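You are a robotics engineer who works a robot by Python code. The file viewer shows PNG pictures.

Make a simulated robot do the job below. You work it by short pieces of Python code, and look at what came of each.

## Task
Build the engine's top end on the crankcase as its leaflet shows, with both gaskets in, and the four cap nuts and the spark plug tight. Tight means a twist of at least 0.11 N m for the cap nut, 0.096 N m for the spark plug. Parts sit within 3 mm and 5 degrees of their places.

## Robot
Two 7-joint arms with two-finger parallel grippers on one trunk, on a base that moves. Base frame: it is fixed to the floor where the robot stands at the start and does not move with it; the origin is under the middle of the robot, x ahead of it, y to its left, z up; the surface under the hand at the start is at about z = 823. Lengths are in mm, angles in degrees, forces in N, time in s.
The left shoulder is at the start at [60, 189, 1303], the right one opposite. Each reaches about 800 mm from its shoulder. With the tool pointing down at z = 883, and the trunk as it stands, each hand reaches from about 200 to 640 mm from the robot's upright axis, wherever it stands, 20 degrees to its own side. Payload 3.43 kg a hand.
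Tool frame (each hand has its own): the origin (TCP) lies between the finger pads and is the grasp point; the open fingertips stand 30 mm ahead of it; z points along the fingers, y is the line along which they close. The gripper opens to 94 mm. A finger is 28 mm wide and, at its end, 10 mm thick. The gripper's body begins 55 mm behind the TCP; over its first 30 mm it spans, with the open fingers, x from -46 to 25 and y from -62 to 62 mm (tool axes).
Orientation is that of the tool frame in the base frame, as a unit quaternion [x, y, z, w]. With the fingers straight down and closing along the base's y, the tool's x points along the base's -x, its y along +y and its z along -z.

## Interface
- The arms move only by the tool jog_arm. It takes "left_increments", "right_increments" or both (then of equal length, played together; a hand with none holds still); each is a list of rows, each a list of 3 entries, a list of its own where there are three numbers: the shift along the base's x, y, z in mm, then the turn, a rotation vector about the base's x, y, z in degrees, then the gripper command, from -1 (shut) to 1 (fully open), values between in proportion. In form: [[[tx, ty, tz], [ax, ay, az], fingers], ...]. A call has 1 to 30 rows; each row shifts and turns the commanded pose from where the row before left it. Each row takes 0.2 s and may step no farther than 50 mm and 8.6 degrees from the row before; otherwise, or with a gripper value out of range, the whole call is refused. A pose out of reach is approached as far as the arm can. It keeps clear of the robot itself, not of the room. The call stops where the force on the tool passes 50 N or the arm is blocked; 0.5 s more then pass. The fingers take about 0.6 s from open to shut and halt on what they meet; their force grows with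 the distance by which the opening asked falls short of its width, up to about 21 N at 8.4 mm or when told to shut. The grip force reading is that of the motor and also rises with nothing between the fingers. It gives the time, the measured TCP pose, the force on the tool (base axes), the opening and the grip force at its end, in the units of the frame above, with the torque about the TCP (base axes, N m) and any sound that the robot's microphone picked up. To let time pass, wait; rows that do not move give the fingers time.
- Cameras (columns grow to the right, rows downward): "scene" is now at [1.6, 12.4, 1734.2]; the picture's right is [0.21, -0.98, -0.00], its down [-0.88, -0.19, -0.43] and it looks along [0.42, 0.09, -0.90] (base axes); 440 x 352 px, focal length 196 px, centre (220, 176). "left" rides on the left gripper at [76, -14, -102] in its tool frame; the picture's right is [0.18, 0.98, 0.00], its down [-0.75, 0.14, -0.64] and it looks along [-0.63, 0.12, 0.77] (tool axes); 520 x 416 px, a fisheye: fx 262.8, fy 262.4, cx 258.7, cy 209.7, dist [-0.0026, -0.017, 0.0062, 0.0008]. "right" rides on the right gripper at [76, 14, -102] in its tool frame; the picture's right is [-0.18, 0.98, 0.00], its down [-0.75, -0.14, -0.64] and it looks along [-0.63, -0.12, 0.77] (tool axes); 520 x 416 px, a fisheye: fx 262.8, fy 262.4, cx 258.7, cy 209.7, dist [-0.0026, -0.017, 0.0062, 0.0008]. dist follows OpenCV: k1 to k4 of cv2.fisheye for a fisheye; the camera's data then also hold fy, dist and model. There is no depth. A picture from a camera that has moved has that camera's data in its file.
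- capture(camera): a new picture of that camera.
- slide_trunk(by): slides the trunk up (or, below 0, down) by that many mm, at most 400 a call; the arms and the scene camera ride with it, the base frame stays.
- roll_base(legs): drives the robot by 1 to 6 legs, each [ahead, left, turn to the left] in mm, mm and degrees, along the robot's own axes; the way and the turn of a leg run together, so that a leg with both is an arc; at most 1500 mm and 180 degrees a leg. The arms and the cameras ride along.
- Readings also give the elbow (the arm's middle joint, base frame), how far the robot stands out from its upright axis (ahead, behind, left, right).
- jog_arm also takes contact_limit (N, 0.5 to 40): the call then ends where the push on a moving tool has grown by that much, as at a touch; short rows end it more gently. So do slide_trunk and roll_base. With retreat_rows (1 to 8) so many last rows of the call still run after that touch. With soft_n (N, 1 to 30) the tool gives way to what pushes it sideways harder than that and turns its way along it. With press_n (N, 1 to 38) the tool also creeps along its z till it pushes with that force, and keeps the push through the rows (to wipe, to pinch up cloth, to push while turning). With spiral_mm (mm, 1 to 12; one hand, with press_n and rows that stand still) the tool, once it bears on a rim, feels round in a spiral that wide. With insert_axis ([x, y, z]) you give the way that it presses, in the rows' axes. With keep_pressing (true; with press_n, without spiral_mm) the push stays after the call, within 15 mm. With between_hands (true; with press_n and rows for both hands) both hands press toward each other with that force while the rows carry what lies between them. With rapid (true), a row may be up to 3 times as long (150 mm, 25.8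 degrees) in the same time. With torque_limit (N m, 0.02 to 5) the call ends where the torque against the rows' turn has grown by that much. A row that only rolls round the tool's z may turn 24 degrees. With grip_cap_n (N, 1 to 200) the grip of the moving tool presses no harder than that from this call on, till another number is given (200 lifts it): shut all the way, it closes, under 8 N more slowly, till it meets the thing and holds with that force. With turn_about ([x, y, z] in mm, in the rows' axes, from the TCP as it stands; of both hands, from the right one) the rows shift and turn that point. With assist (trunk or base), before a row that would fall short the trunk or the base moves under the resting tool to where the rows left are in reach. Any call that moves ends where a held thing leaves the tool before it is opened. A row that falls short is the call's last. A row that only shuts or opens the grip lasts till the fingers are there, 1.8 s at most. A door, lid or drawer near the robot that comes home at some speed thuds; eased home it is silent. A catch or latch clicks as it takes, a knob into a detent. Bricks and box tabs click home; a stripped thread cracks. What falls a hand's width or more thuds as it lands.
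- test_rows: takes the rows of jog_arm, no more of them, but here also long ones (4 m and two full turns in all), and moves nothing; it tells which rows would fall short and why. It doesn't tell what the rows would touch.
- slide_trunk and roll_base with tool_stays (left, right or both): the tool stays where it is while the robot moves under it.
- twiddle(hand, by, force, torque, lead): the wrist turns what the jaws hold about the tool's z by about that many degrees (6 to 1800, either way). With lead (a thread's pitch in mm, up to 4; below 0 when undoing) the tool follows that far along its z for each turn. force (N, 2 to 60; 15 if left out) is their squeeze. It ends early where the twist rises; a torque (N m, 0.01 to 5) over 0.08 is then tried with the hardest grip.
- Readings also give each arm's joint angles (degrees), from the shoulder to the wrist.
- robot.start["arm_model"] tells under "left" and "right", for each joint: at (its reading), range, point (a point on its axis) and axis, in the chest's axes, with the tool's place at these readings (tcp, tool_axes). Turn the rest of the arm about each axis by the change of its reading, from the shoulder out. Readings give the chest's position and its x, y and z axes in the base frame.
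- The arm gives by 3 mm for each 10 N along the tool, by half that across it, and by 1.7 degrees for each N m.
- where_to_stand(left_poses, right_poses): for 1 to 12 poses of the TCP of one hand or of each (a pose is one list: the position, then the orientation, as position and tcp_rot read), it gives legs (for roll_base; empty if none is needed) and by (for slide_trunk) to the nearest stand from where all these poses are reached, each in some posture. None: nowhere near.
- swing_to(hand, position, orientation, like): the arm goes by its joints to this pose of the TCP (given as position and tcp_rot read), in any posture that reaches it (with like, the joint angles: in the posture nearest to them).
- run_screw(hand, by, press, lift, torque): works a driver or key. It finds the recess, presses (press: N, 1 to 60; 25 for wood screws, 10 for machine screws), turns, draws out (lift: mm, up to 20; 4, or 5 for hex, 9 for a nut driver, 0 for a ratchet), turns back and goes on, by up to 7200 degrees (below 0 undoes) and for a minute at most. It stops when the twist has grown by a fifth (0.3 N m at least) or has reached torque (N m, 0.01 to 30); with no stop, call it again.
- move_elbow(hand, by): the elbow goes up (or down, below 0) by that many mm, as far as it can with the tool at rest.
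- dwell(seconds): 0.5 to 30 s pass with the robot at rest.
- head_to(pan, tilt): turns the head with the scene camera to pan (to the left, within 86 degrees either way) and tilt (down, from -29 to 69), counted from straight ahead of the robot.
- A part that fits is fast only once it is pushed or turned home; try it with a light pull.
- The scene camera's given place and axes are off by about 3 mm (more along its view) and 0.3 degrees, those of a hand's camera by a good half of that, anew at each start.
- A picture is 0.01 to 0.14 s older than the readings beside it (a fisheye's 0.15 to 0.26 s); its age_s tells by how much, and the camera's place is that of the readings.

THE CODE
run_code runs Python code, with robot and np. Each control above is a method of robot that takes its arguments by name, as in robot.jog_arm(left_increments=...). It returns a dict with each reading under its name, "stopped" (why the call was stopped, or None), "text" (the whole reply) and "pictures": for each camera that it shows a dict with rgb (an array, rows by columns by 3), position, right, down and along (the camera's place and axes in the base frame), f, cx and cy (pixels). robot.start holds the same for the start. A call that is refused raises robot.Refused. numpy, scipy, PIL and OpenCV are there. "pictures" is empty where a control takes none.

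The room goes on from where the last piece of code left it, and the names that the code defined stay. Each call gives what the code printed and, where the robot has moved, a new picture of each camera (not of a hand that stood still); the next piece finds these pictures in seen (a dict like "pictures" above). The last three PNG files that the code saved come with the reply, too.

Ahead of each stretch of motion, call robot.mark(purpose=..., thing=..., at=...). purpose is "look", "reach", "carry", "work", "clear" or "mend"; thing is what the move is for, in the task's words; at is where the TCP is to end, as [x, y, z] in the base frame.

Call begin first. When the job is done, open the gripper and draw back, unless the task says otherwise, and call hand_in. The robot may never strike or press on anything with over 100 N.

Request:
begin()

```text
The code runs in /workdir/runs/start0.
time_s: 0.0
left_position: [339.4, 89.5, 1160.2]
left_tcp_rot: [0.0, 1.0, 0.0, -0.001]
left_wrist_force: [0.3, 1.1, 0.5]
left_ft_torque: [0.0, -0.03, -0.02]
left_finger_gap: 93.9
left_finger_force: 0.2
left_joint angles: [-19.5, 8.3, 20.2, 121.5, 0.0, 29.9, 19.5]
left_elbow: [182.5, 144.5, 1583.6]
right_position: [336.9, -240.1, 1207.0]
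right_tcp_rot: [0.001, 1.0, 0.0, -0.001]
right_wrist_force: [0.4, 0.3, 0.6]
right_ft_torque: [0.01, 0.0, 0.02]
right_finger_gap: 94.0
right_finger_force: 0.1
right_joint angles: [10.5, 2.2, 15.1, 124.7, 0.0, 38.0, -10.5]
right_elbow: [145.1, -203.4, 1601.5]
trunk travel left (down, up): [-875.0, 115.0]
robot x, y, heading: [-4.3, -0.4, 0.1]
stands out: [390.0, 230.0, 272.0, 303.0]
chest position: [2.0, -0.7, 1302.1]
chest axes: [[1.0, 0.0, -0.0009], [0.0, 1.0, 0.0004], [0.0009, -0.0004, 1.0]]
head pan, tilt: [12.3, 64.4]
at 0 s; pictures: scene, right, left
```

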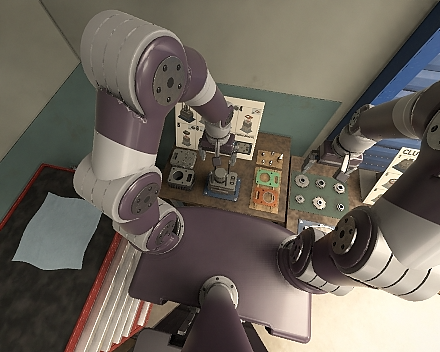

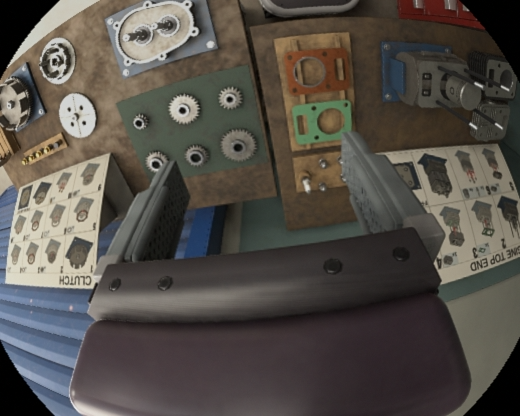

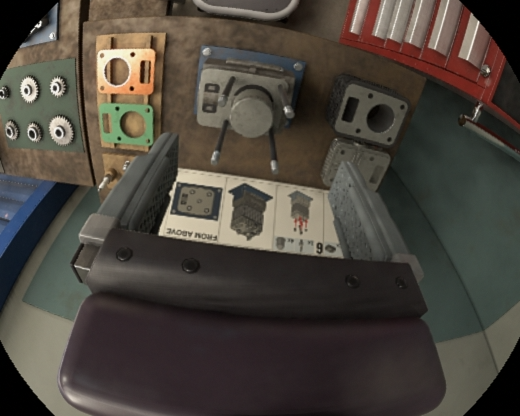

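```python
import cv2, os
from PIL import Image
print(robot.start.keys())
for k,v in robot.start['pictures'].items():
    print(k,{a:(b if a!='rgb' else b.shape) for a,b in v.items()})
print(robot.start['arm_model'])
def save(p,name,scale=2,crop=None,rot=False):
    im=p['rgb'] if isinstance(p,dict) else p
    if crop: im=im[crop[1]:crop[3],crop[0]:crop[2]]
    im=cv2.resize(im,None,fx=scale,fy=scale,interpolation=cv2.INTER_CUBIC)
    if rot: im=im[::-1,::-1]
    Image.fromarray(np.ascontiguousarray(im)).save(name)
P=robot.start['pictures']
save(P['scene'],'a.png',6,(150,80,320,240))
save(P['left'],'b.png',3,(60,0,450,280),True)
save(P['right'],'c.png',4,(250,0,520,300),True)
```

```text
dict_keys(['stopped', 'text', 'time_s', 'left_position', 'left_tcp_rot', 'left_wrist_force', 'left_ft_torque', 'left_finger_gap', 'left_finger_force', 'left_joint angles', 'left_elbow', 'right_position', 'right_tcp_rot', 'right_wrist_force', 'right_ft_torque', 'right_finger_gap', 'right_finger_force', 'right_joint angles', 'right_elbow', 'trunk travel left (down, up)', 'robot x, y, heading', 'stands out', 'chest position', 'chest axes', 'head pan, tilt', 'pictures', 'arm_model'])
scene {'position': array([1.6000e+00, 1.2400e+01, 1.7342e+03]), 'right': array([ 2.124e-01, -9.772e-01, -6.000e-04]), 'down': array([-0.8815, -0.1914, -0.4317]), 'along': array([ 0.4218,  0.0922, -0.902 ]), 'f': 195.6, 'cx': 220.0, 'cy': 176.0, 'age_s': 0.03, 'rgb': (352, 440, 3)}
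right {'position': array([ 260.5, -226.2, 1307.9]), 'right': array([0.1827, 0.9832, 0.0018]), 'down': array([ 0.7545, -0.1414,  0.6409]), 'along': array([ 0.6304, -0.1157, -0.7676]), 'f': 262.8, 'cx': 258.7, 'cy': 209.7, 'fy': 262.4, 'dist': array([-0.0026, -0.017 ,  0.0062,  0.0008]), 'model': 'fisheye', 'age_s': 0.221, 'rgb': (416, 520, 3)}
left {'position': array([ 262.1,   74.8, 1262.8]), 'right': array([-1.846e-01,  9.828e-01,  3.000e-04]), 'down': array([0.7542, 0.1415, 0.6413]), 'along': array([ 0.6302,  0.1187, -0.7673]), 'f': 262.8, 'cx': 258.7, 'cy': 209.7, 'fy': 262.4, 'dist': array([-0.0026, -0.017 ,  0.0062,  0.0008]), 'model': 'fisheye', 'age_s': 0.221, 'rgb': (416, 520, 3)}
{'left': {'at': [-19.51, 8.32, 20.23, 121.51, 0.0, 29.94, 19.5], 'range': [[-129.0, 129.0], [-18.0, 155.0], [-26.0, 95.0], [2.0, 147.0], [-164.0, 164.0], [-115.0, 55.0], [-172.0, 172.0]], 'point': [[58.9, 189.3, -99.6], [58.8, 189.3, 0.4], [80.3, 181.7, 157.5], [180.4, 146.3, 280.5], [249.5, 121.8, 222.9], [336.2, 91.0, 63.6], [336.2, 91.0, -6.4]], 'axis': [[-0.0009, 0.0004, 1.0], [0.334, 0.9426, 0.0], [0.334, 0.9426, 0.0], [0.334, 0.9426, 0.0], [-0.4713, 0.1671, 0.866], [0.334, 0.9426, -0.0001], [-0.001, 0.0004, 1.0]], 'slides': [False, False, False, False, False, False, False], 'tcp': [336.4, 91.0, -141.4], 'tool_axes': [[-1.0, 0.0002, -0.001], [0.0002, 1.0, -0.0004], [0.001, -0.0004, -1.0]]}, 'right': {'at': [10.53, 2.19, 15.09, 124.68, -0.01, 38.03, -10.53], 'range': [[-129.0, 129.0], [-18.0, 155.0], [-26.0, 95.0], [2.0, 147.0], [-164.0, 164.0], [-115.0, 55.0], [-172.0, 172.0]], 'point': [[58.9, -188.4, -99.5], [58.8, -188.3, 0.5], [64.6, -189.4, 159.2], [143.4, -204.0, 300.6], [222.7, -218.8, 253.8], [334.3, -239.5, 109.1], [334.3, -239.6, 39.1]], 'axis': [[0.0009, -0.0004, -1.0],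 [0.1828, 0.9831, -0.0002], [0.1828, 0.9831, -0.0002], [0.1828, 0.9831, -0.0002], [0.6065, -0.1129, -0.787], [0.1827, 0.9832, -0.0003], [0.001, -0.0005, -1.0]], 'slides': [False, False, False, False, False, False, False], 'tcp': [334.5, -239.6, -95.9], 'tool_axes': [[-1.0, 0.0001, -0.001], [0.0001, 1.0, -0.0005], [0.001, -0.0005, -1.0]]}}
at 0 s; pictures: a.png, b.png, c.png
```

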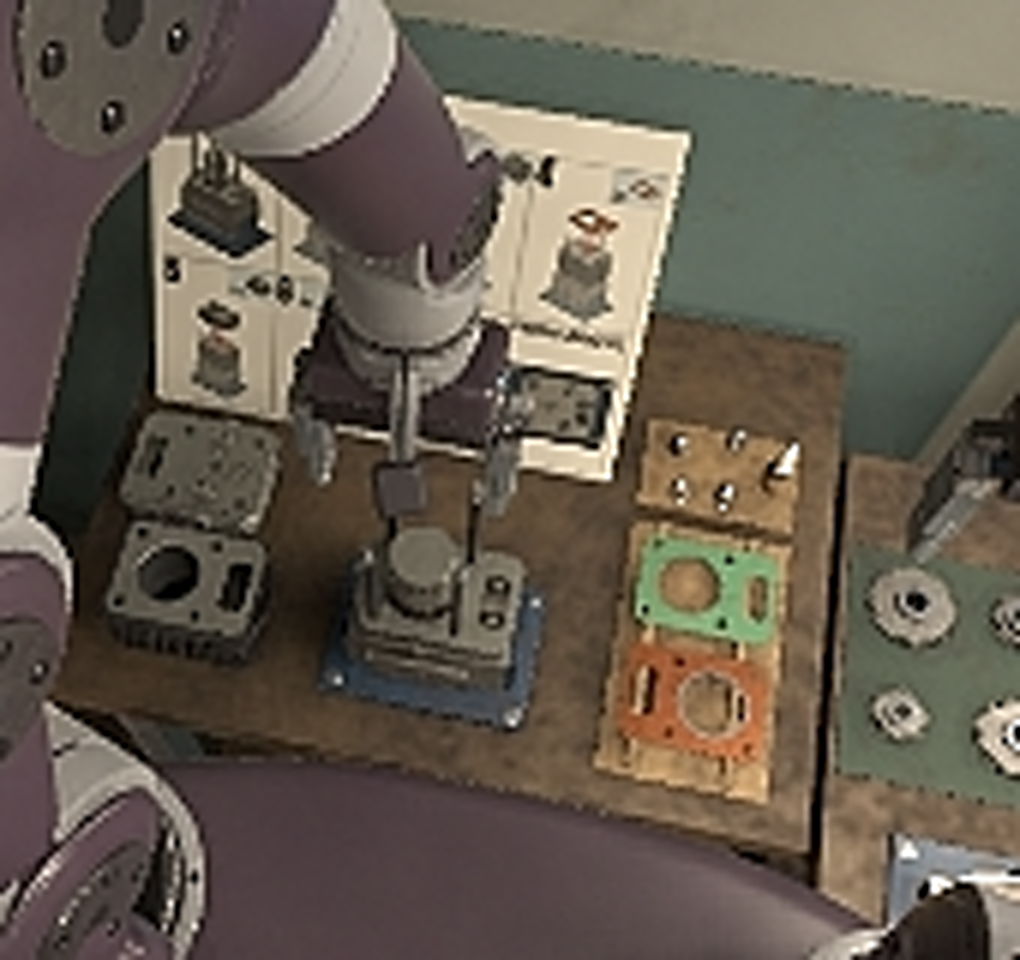

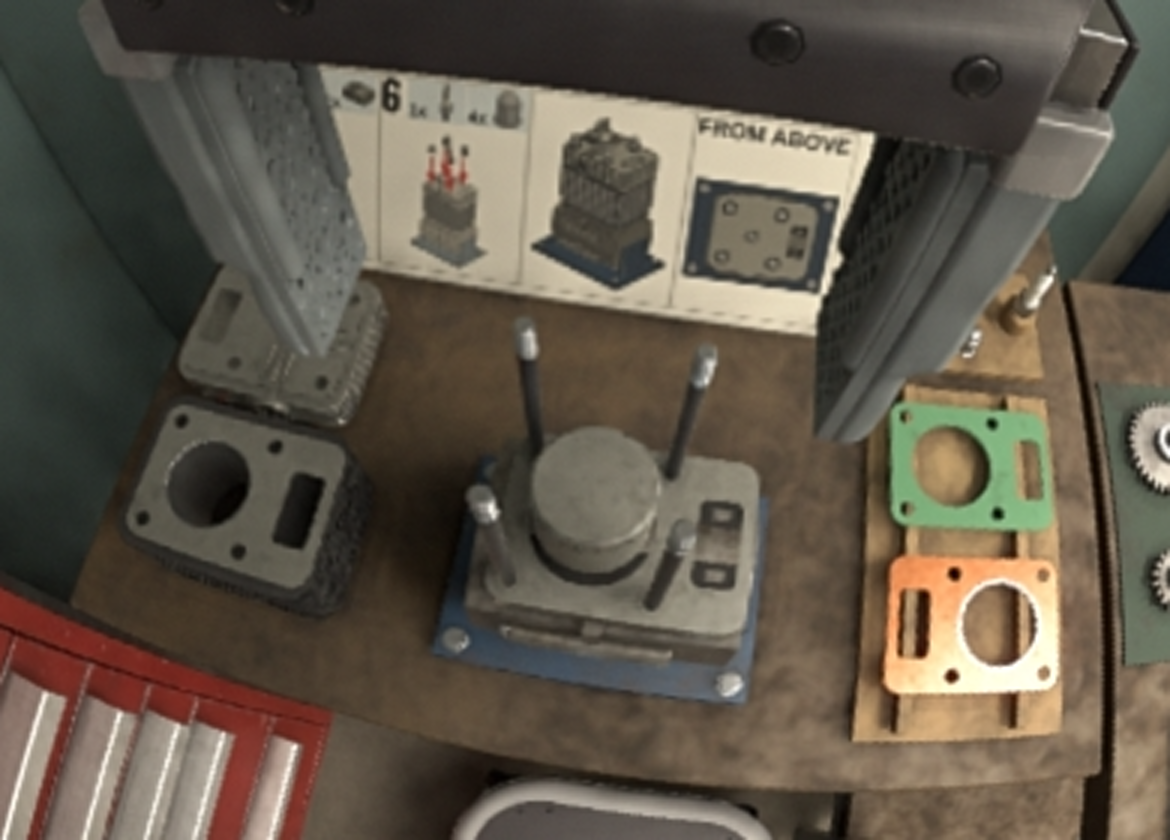

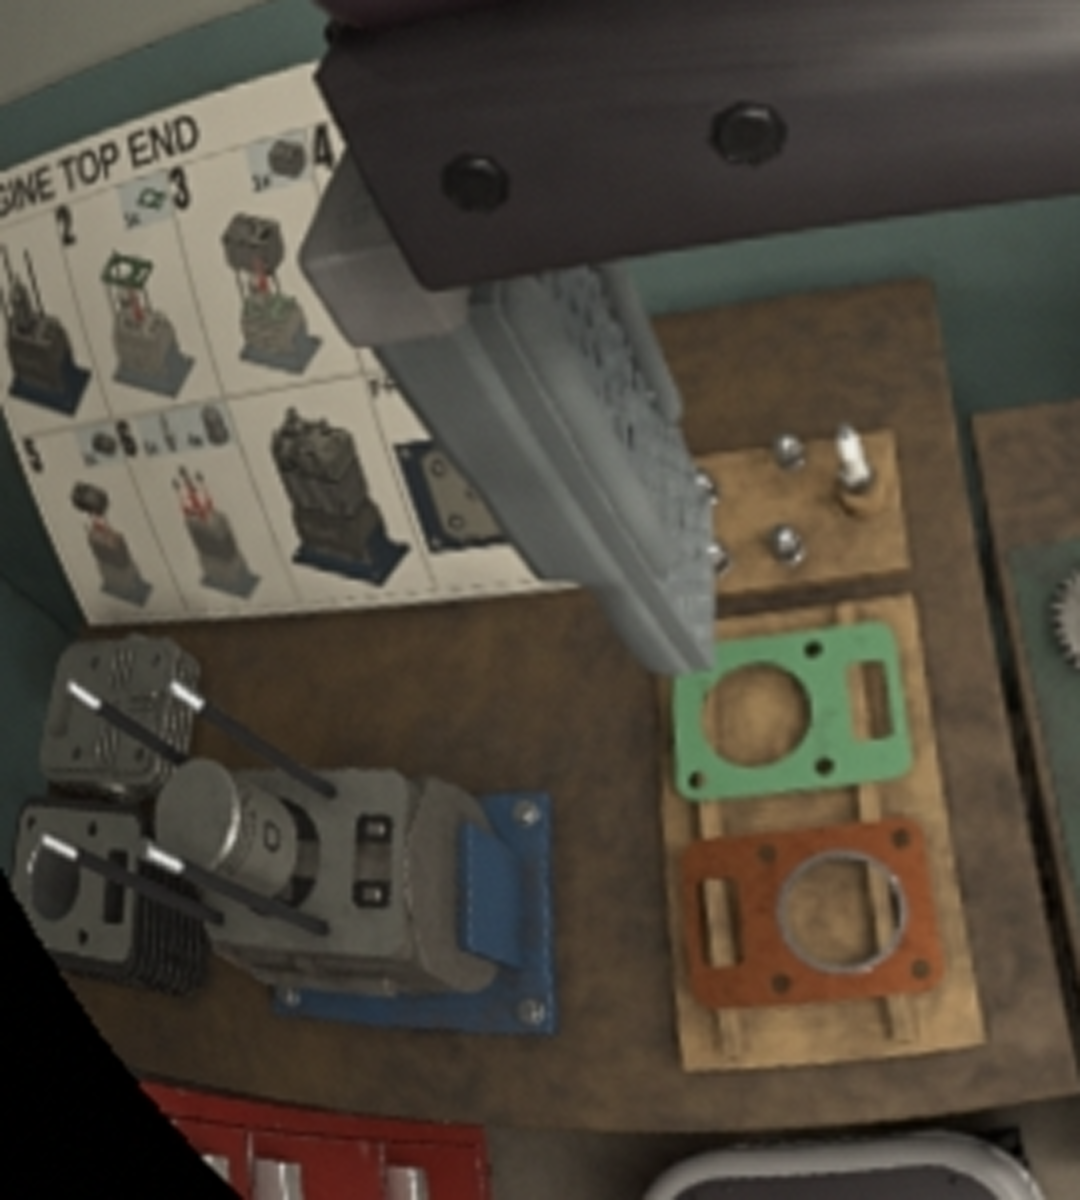

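```python
from scipy.spatial.transform import Rotation as Rot
def proj(p,X):
    X=np.asarray(X,float); d=X-p['position']
    x=d@p['right']; y=d@p['down']; z=d@p['along']
    if p.get('model')=='fisheye':
        r=np.hypot(x,y); th=np.arctan2(r,z); k=p['dist']
        td=th*(1+k[0]*th**2+k[1]*th**4+k[2]*th**6+k[3]*th**8)
        s=td/np.maximum(r,1e-9)
        return np.stack([p['cx']+p['f']*x*s,p['cy']+p['fy']*y*s],-1)
    return np.stack([p['cx']+p['f']*x/z,p['cy']+p['f']*y/z],-1)
def ray(p,uv):
    uv=np.asarray(uv,float)
    a=(uv[...,0]-p['cx'])/p['f']; b=(uv[...,1]-p['cy'])/p.get('fy',p['f'])
    if p.get('model')=='fisheye':
        td=np.hypot(a,b); th=td.copy() if hasattr(td,'copy') else td; k=p['dist']
        for _ in range(20):
            th=th-(th*(1+k[0]*th**2+k[1]*th**4+k[2]*th**6+k[3]*th**8)-td)/(1+3*k[0]*th**2+5*k[1]*th**4+7*k[2]*th**6+9*k[3]*th**8)
        s=np.sin(th)/np.maximum(td,1e-9); x,y,z=a*s,b*s,np.cos(th)
    else:
        n=np.sqrt(a*a+b*b+1); x,y,z=a/n,b/n,1/n
    return np.asarray(x)[...,None]*p['right']+np.asarray(y)[...,None]*p['down']+np.asarray(z)[...,None]*p['along']
def onz(p,uv,z):
    d=ray(p,uv); t=(z-p['position'][2])/d[...,2]
    return p['position']+np.asarray(t)[...,None]*d
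def tri(obs):
    A=np.zeros((3,3));b=np.zeros(3)
    for p,uv in obs:
        d=ray(p,uv); M=np.eye(3)-np.outer(d,d); A+=M; b+=M@p['position']
    X=np.linalg.solve(A,b)
    return X,[np.round(proj(p,X)-uv,1) for p,uv in obs]
def cap(cam,n=6):
    ims=[]
    for i in range(n):
        r=robot.capture(camera=cam); p=r['pictures'][cam]; ims.append(p['rgb'].astype(float))
    p=dict(p); p['rgb']=np.clip(np.mean(ims,0)+.5,0,255).astype(np.uint8); return p
def ortho(p,z,xr,yr,s=4,grid=20,name=None,gain=1.0):
    # up = +x, left = +y
    xs=np.arange(xr[1],xr[0],-1/s); ys=np.arange(yr[1],yr[0],-1/s)
    Y,X=np.meshgrid(ys,xs); uv=proj(p,np.stack([X,Y,np.full_like(X,z)],-1)).astype(np.float32)
    im=cv2.remap(p['rgb'],uv[...,0],uv[...,1],cv2.INTER_CUBIC)
    im=np.clip(im.astype(float)*gain,0,255).astype(np.uint8)
    if grid:
        for x in range(int(np.ceil(xr[0]/grid))*grid,int(xr[1])+1,grid):
            v=int(round((xr[1]-x)*s)); cv2.line(im,(0,v),(8,v),(255,255,0),1); cv2.putText(im,str(x),(10,v+4),0,.4,(255,255,0),1)
            for y in range(int(np.ceil(yr[0]/grid))*grid,int(yr[1])+1,grid):
                u=int(round((yr[1]-y)*s)); cv2.circle(im,(u,v),1,(0,255,255),-1)
        for y in range(int(np.ceil(yr[0]/grid))*grid,int(yr[1])+1,grid):
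            u=int(round((yr[1]-y)*s)); cv2.line(im,(u,0),(u,8),(255,255,0),1); cv2.putText(im,str(y),(u-12,20),0,.4,(255,255,0),1)
    if name: Image.fromarray(im).save(name)
    return im
def view(p,X,fov=30,n=900,name=None,up=(0,0,1),gain=1.0):
    a=np.asarray(X,float)-p['position']; a/=np.linalg.norm(a)
    r=np.cross(a,up); r/=np.linalg.norm(r); d=np.cross(a,r)
    f=n/2/np.tan(np.radians(fov/2))
    U,V=np.meshgrid(np.arange(n)-n/2,np.arange(n)-n/2)
    uv=proj(p,p['position']+a*f+U[...,None]*r+V[...,None]*d).astype(np.float32)
    im=cv2.remap(p['rgb'],uv[...,0],uv[...,1],cv2.INTER_CUBIC)
    im=np.clip(im.astype(float)*gain,0,255).astype(np.uint8)
    if name: Image.fromarray(im).save(name)
    return dict(position=p['position'],right=r,down=d,along=a,f=f,cx=n/2,cy=n/2,rgb=im)
S0=cap('scene');L0=cap('left');R0=cap('right')
print(robot.capture(camera='left')['text'])
ortho(L0,835,(260,600),(-200,330),2.5,name='a.png')
ortho(R0,835,(260,600),(-200,330),2.5,name='b.png')
view(R0,[590,60,930],45,1100,'c.png',gain=1.3);
```

```text
taken
at 0 s; pictures: a.png, b.png, c.png
```

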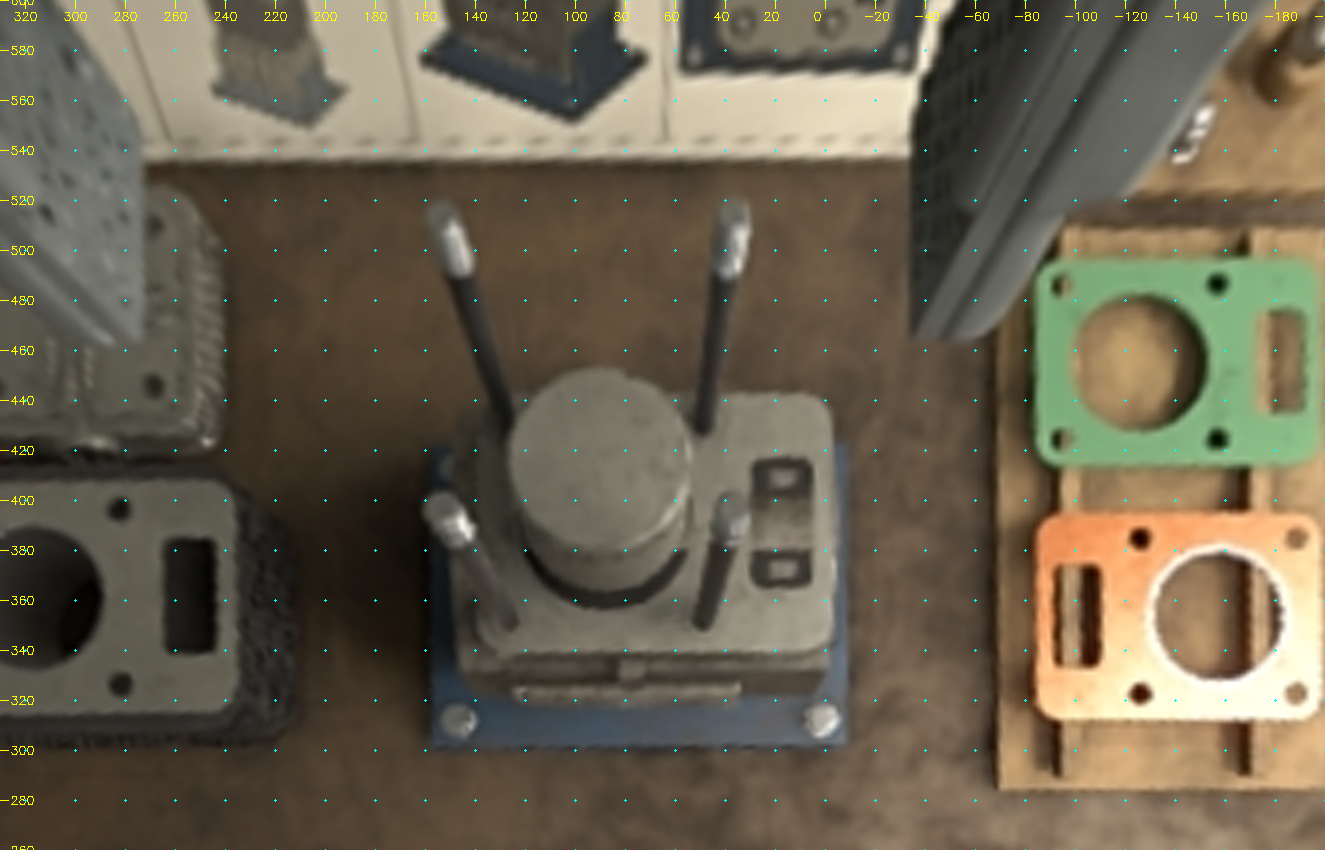

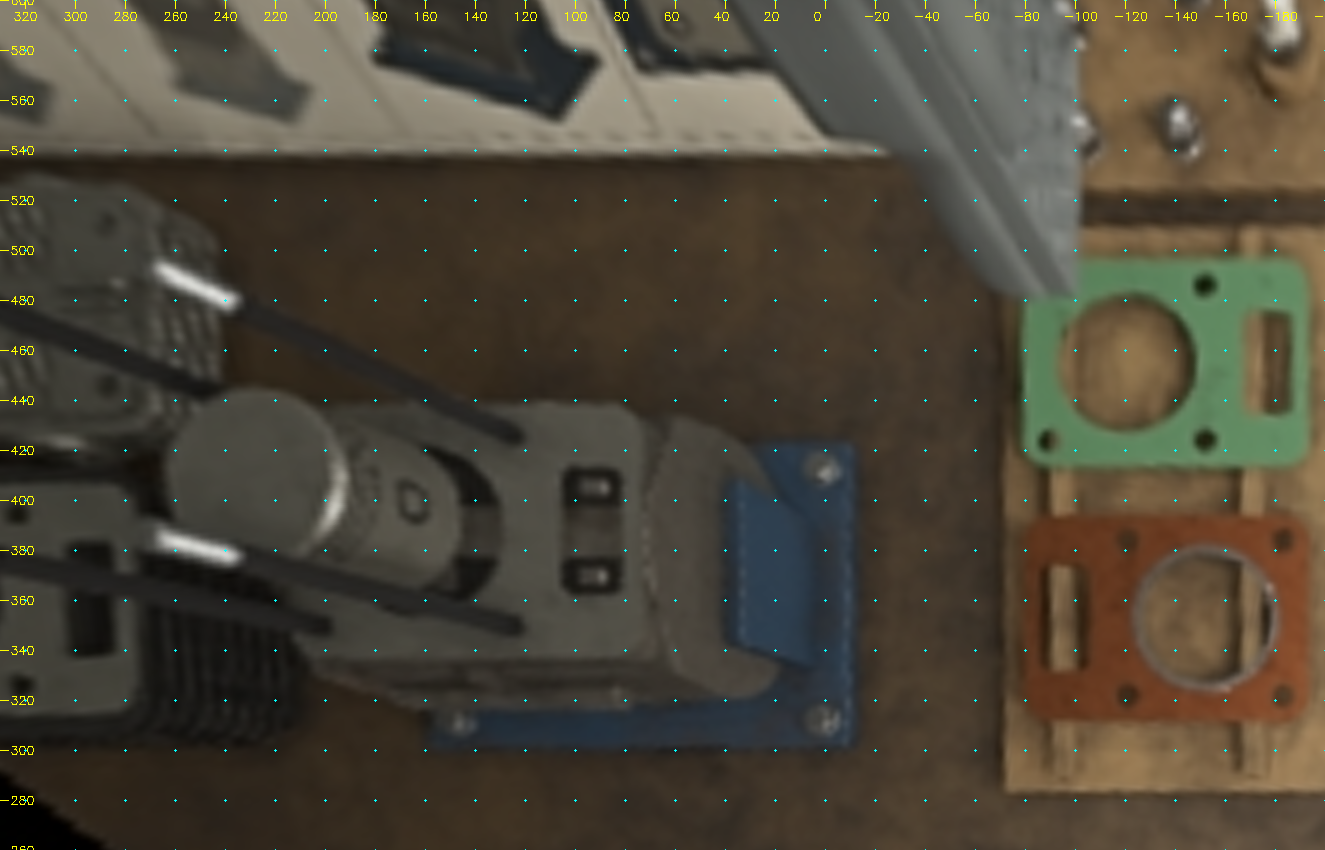

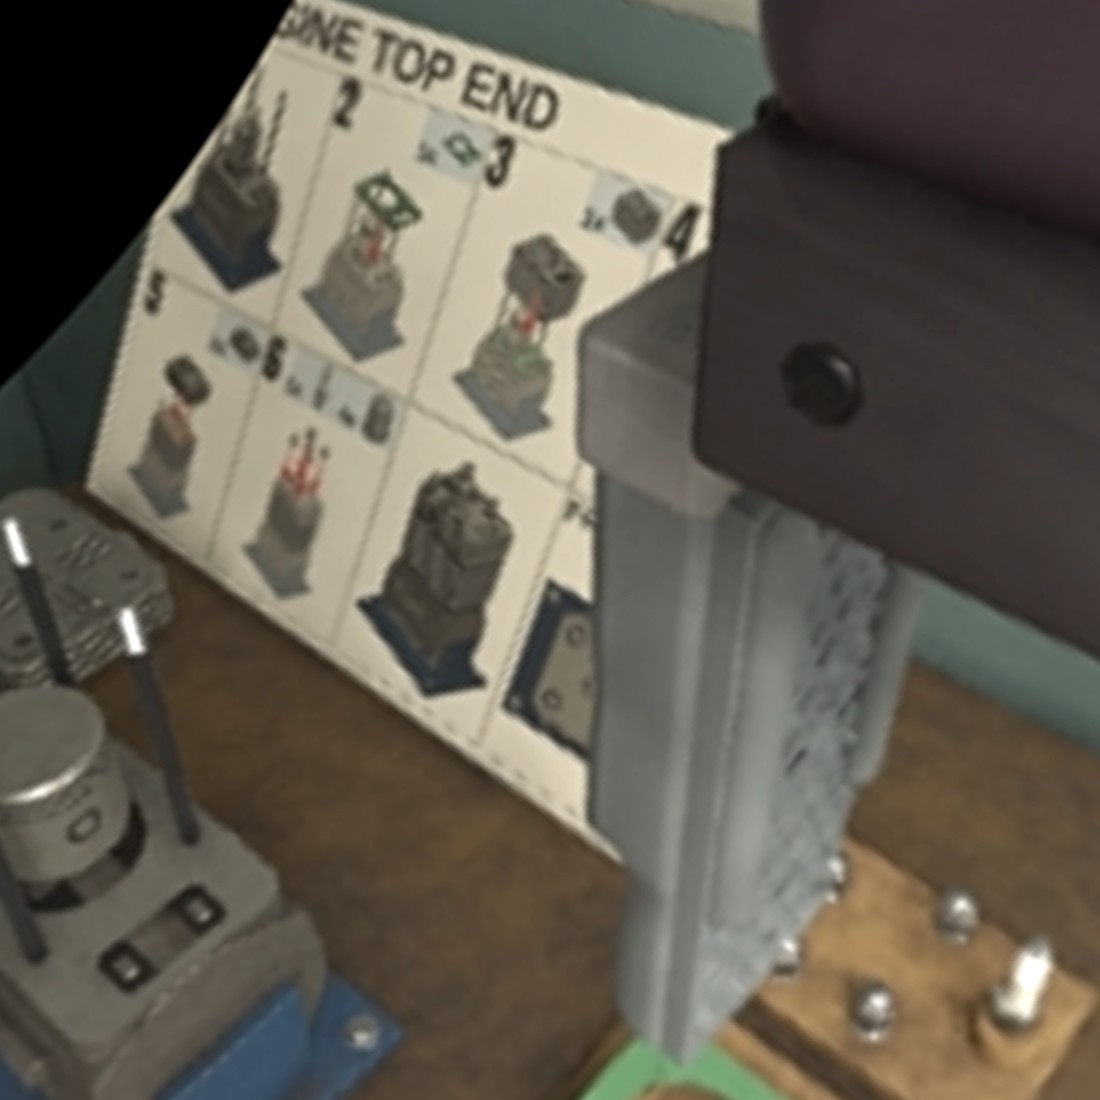

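```python
def o2uv(p,uv,z=835,x1=600,y1=330,s=2.5):
    return proj(p,[x1-uv[1]/s,y1-uv[0]/s,z])
pts={'studtop FR':((735,210),(162,269)),'studtop NR':((733,502),(162,541)),
'studbase FR':((704,428),(515,436)),'studbase NR':((704,621),(515,626)),'studbase NL':((512,621),(324,625)),
'piston':((600,459),(255,470)),'g hole FR':((1217,284),(1205,285)),'g hole NR':((1217,440),(1205,440)),'g hole NL':((1061,440),(1049,440)),
'o hole FL':((1140,538),(1128,540)),'o NL':((1140,693),(1128,694)),'o NR':((1296,693),(1283,694)),
'board NL':((998,789),(1005,791)),'bolt':((822,719),(826,720)),'plate':((848,746),(855,747)),
'cyl hole FR':((119,509),(17,514)),'cyl hole NR':((120,684),(20,686)),'head hole NR':((153,386),(107,386)),'head hole FR':((154,224),(107,222)),
'nut':((1192,130),(1180,125))}
for k,(a,b) in pts.items():
    X,e=tri([(L0,o2uv(L0,a)),(R0,o2uv(R0,b))]); print(k,X.round(1),e)
view(L0,[420,270,870],36,1000,'a.png',up=(1,0,0),gain=1.5)
view(R0,[420,270,870],26,1000,'b.png',up=(0,0,1),gain=2)
view(S0,[420,200,870],24,1000,'c.png',up=(1,0,0),gain=1.3);
```

```text
studtop FR [ 393.9   54.5 1038.5] [array([ 0.1, -1.2]), array([0.2, 0.8])]
studtop NR [ 332.4   54.8 1038. ] [array([ 0.3, -1.8]), array([0.2, 1.2])]
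studbase FR [392.5  54.3 929.1] [array([0. , 0.2]), array([-0. , -0.2])]
studbase NR [331.9  54.3 929.2] [array([ 0., -0.]), array([0., 0.])]
studbase NL [331.7 114.  930.7] [array([0. , 0.1]), array([-0. , -0.1])]
piston [363.5  84.8 983.8] [array([-0. ,  0.7]), array([-0.1, -0.5])]
g hole FR [ 482.6 -153.   842.1] [array([-0., -0.]), array([0.1, 0. ])]
g hole NR [ 421.4 -153.   842.1] [array([-0. ,  0.1]), array([ 0. , -0.1])]
g hole NL [421.4 -91.6 842.1] [array([-0. ,  0.1]), array([ 0. , -0.1])]
o hole FL [ 382.4 -122.7  842.1] [array([ 0. , -0.2]), array([0.1, 0.1])]
o NL [ 321.6 -122.7  842.1] [array([-0. , -0.1]), array([0. , 0.1])]
o NR [ 321.6 -183.8  842.5] [array([-0. , -0.1]), array([0.1, 0.1])]
board NL [284.2 -70.6 830.8] [array([ 0. , -0.2]), array([0.1, 0.2])]
bolt [3.125e+02 8.000e-01 8.326e+02] [array([ 0. , -0.1]), array([0. , 0.1])]
plate [301.8 -10.  830.7] [array([ 0. , -0.1]), array([0. , 0.1])]
cyl hole FR [377.5 253.5 894.8] [array([ 0.1, -0. ]), array([-0.,  0.])]
cyl hole NR [317.5 253.7 893.8] [array([0.1, 0. ]), array([-0.,  0.])]
head hole NR [434.1 256.4 862.9] [array([0.1, 0.3]), array([-0.1, -0.2])]
head hole FR [495.5 256.4 862.7] [array([0. , 0.5]), array([-0.1, -0.4])]
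nut [ 544.4 -143.3  842.2] [array([-0.1,  0.5]), array([-0.1, -0.5])]
at 0 s; pictures: a.png, b.png, c.png
```

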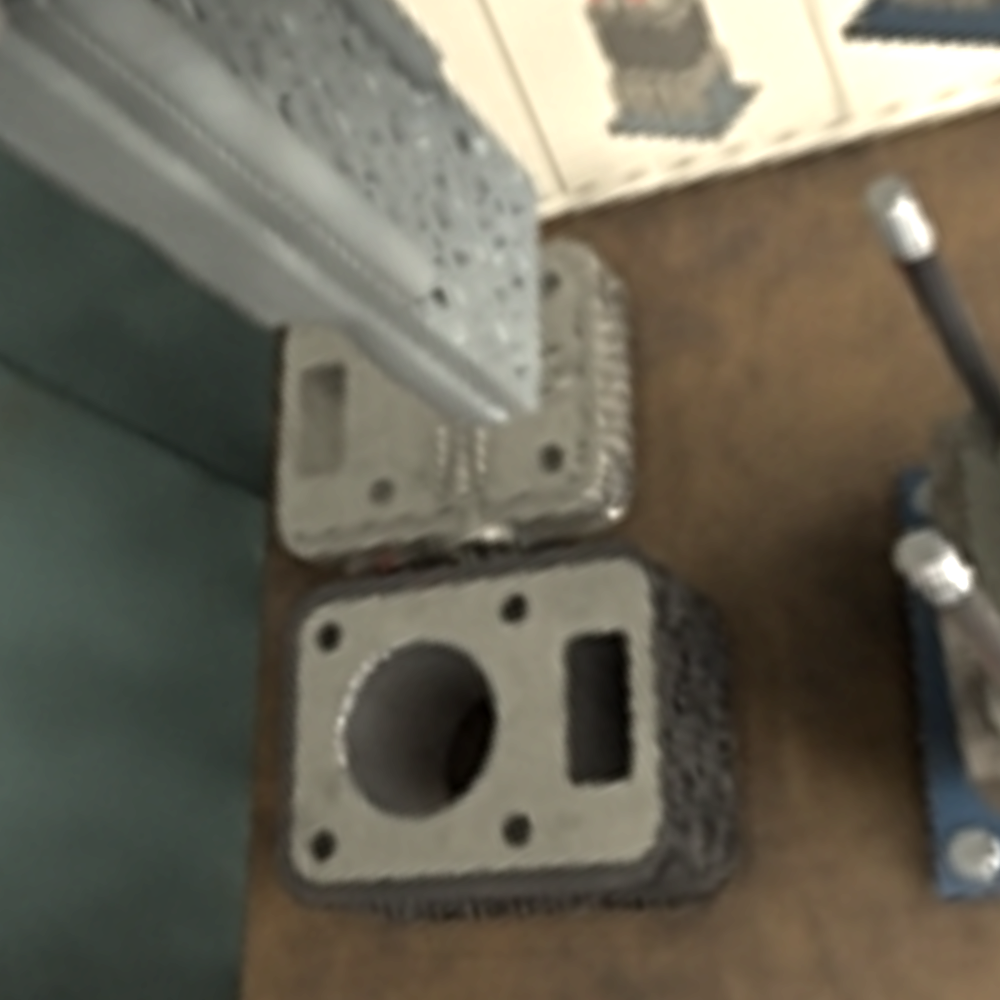

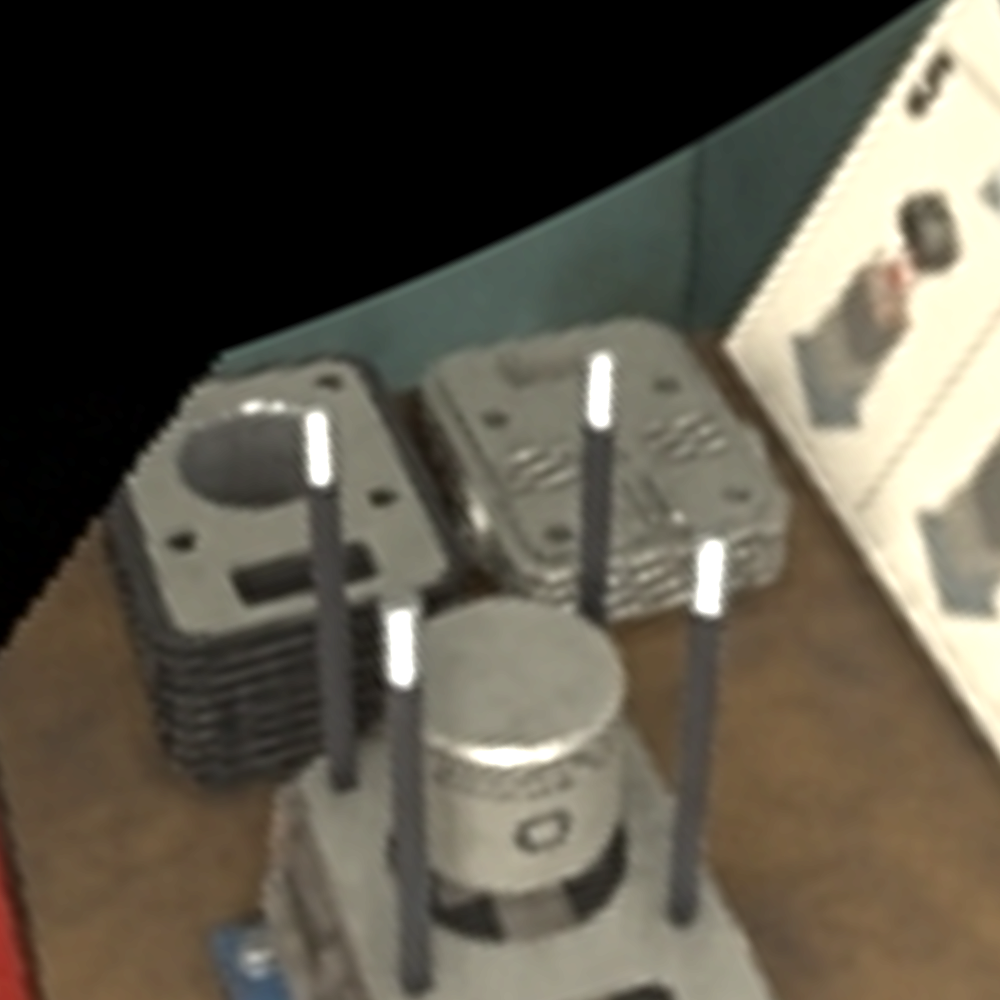

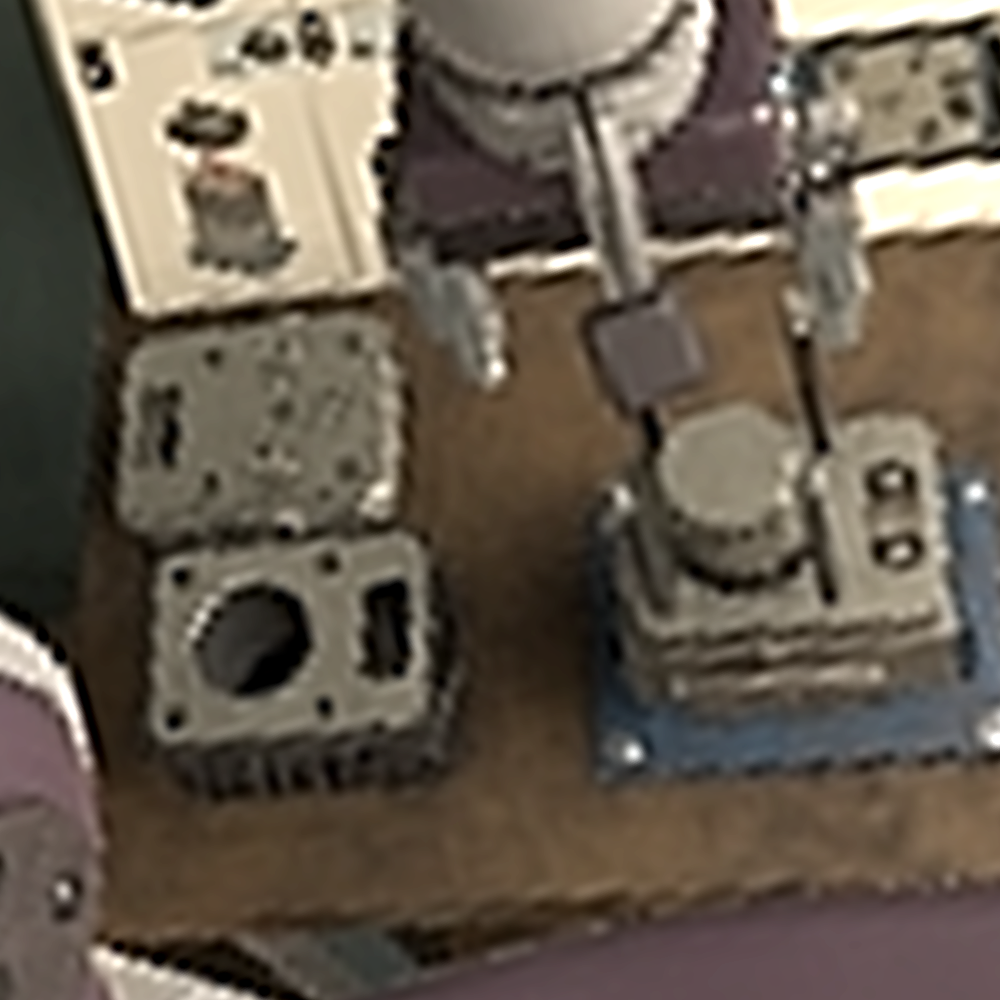

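```python
a=ortho(L0,894,(285,410),(195,345),5,10,gain=1.6); b=ortho(S0,894,(285,410),(195,345),5,10,gain=1.3)
c=ortho(L0,862,(405,530),(225,375),5,10,gain=1.6); d=ortho(S0,862,(405,530),(225,375),5,10,gain=1.3)
Image.fromarray(np.vstack([np.hstack([c,d]),np.hstack([a,b])])).save('a.png')
a=ortho(L0,842,(270,610),(-215,-55),4,10); b=ortho(R0,842,(270,610),(-215,-55),4,10,gain=1.3)
Image.fromarray(np.hstack([a,b])).save('b.png')
a=ortho(L0,929,(300,430),(-10,150),5,10,gain=1.3); b=ortho(R0,929,(300,430),(-10,150),5,10,gain=1.8)
c=ortho(L0,1038,(300,430),(-10,150),5,10,gain=1.3); d=ortho(R0,1038,(300,430),(-10,150),5,10,gain=1.8)
Image.fromarray(np.vstack([np.hstack([c,d]),np.hstack([a,b])])).save('c.png')
```

```text
at 0 s; pictures: a.png, b.png, c.png
```

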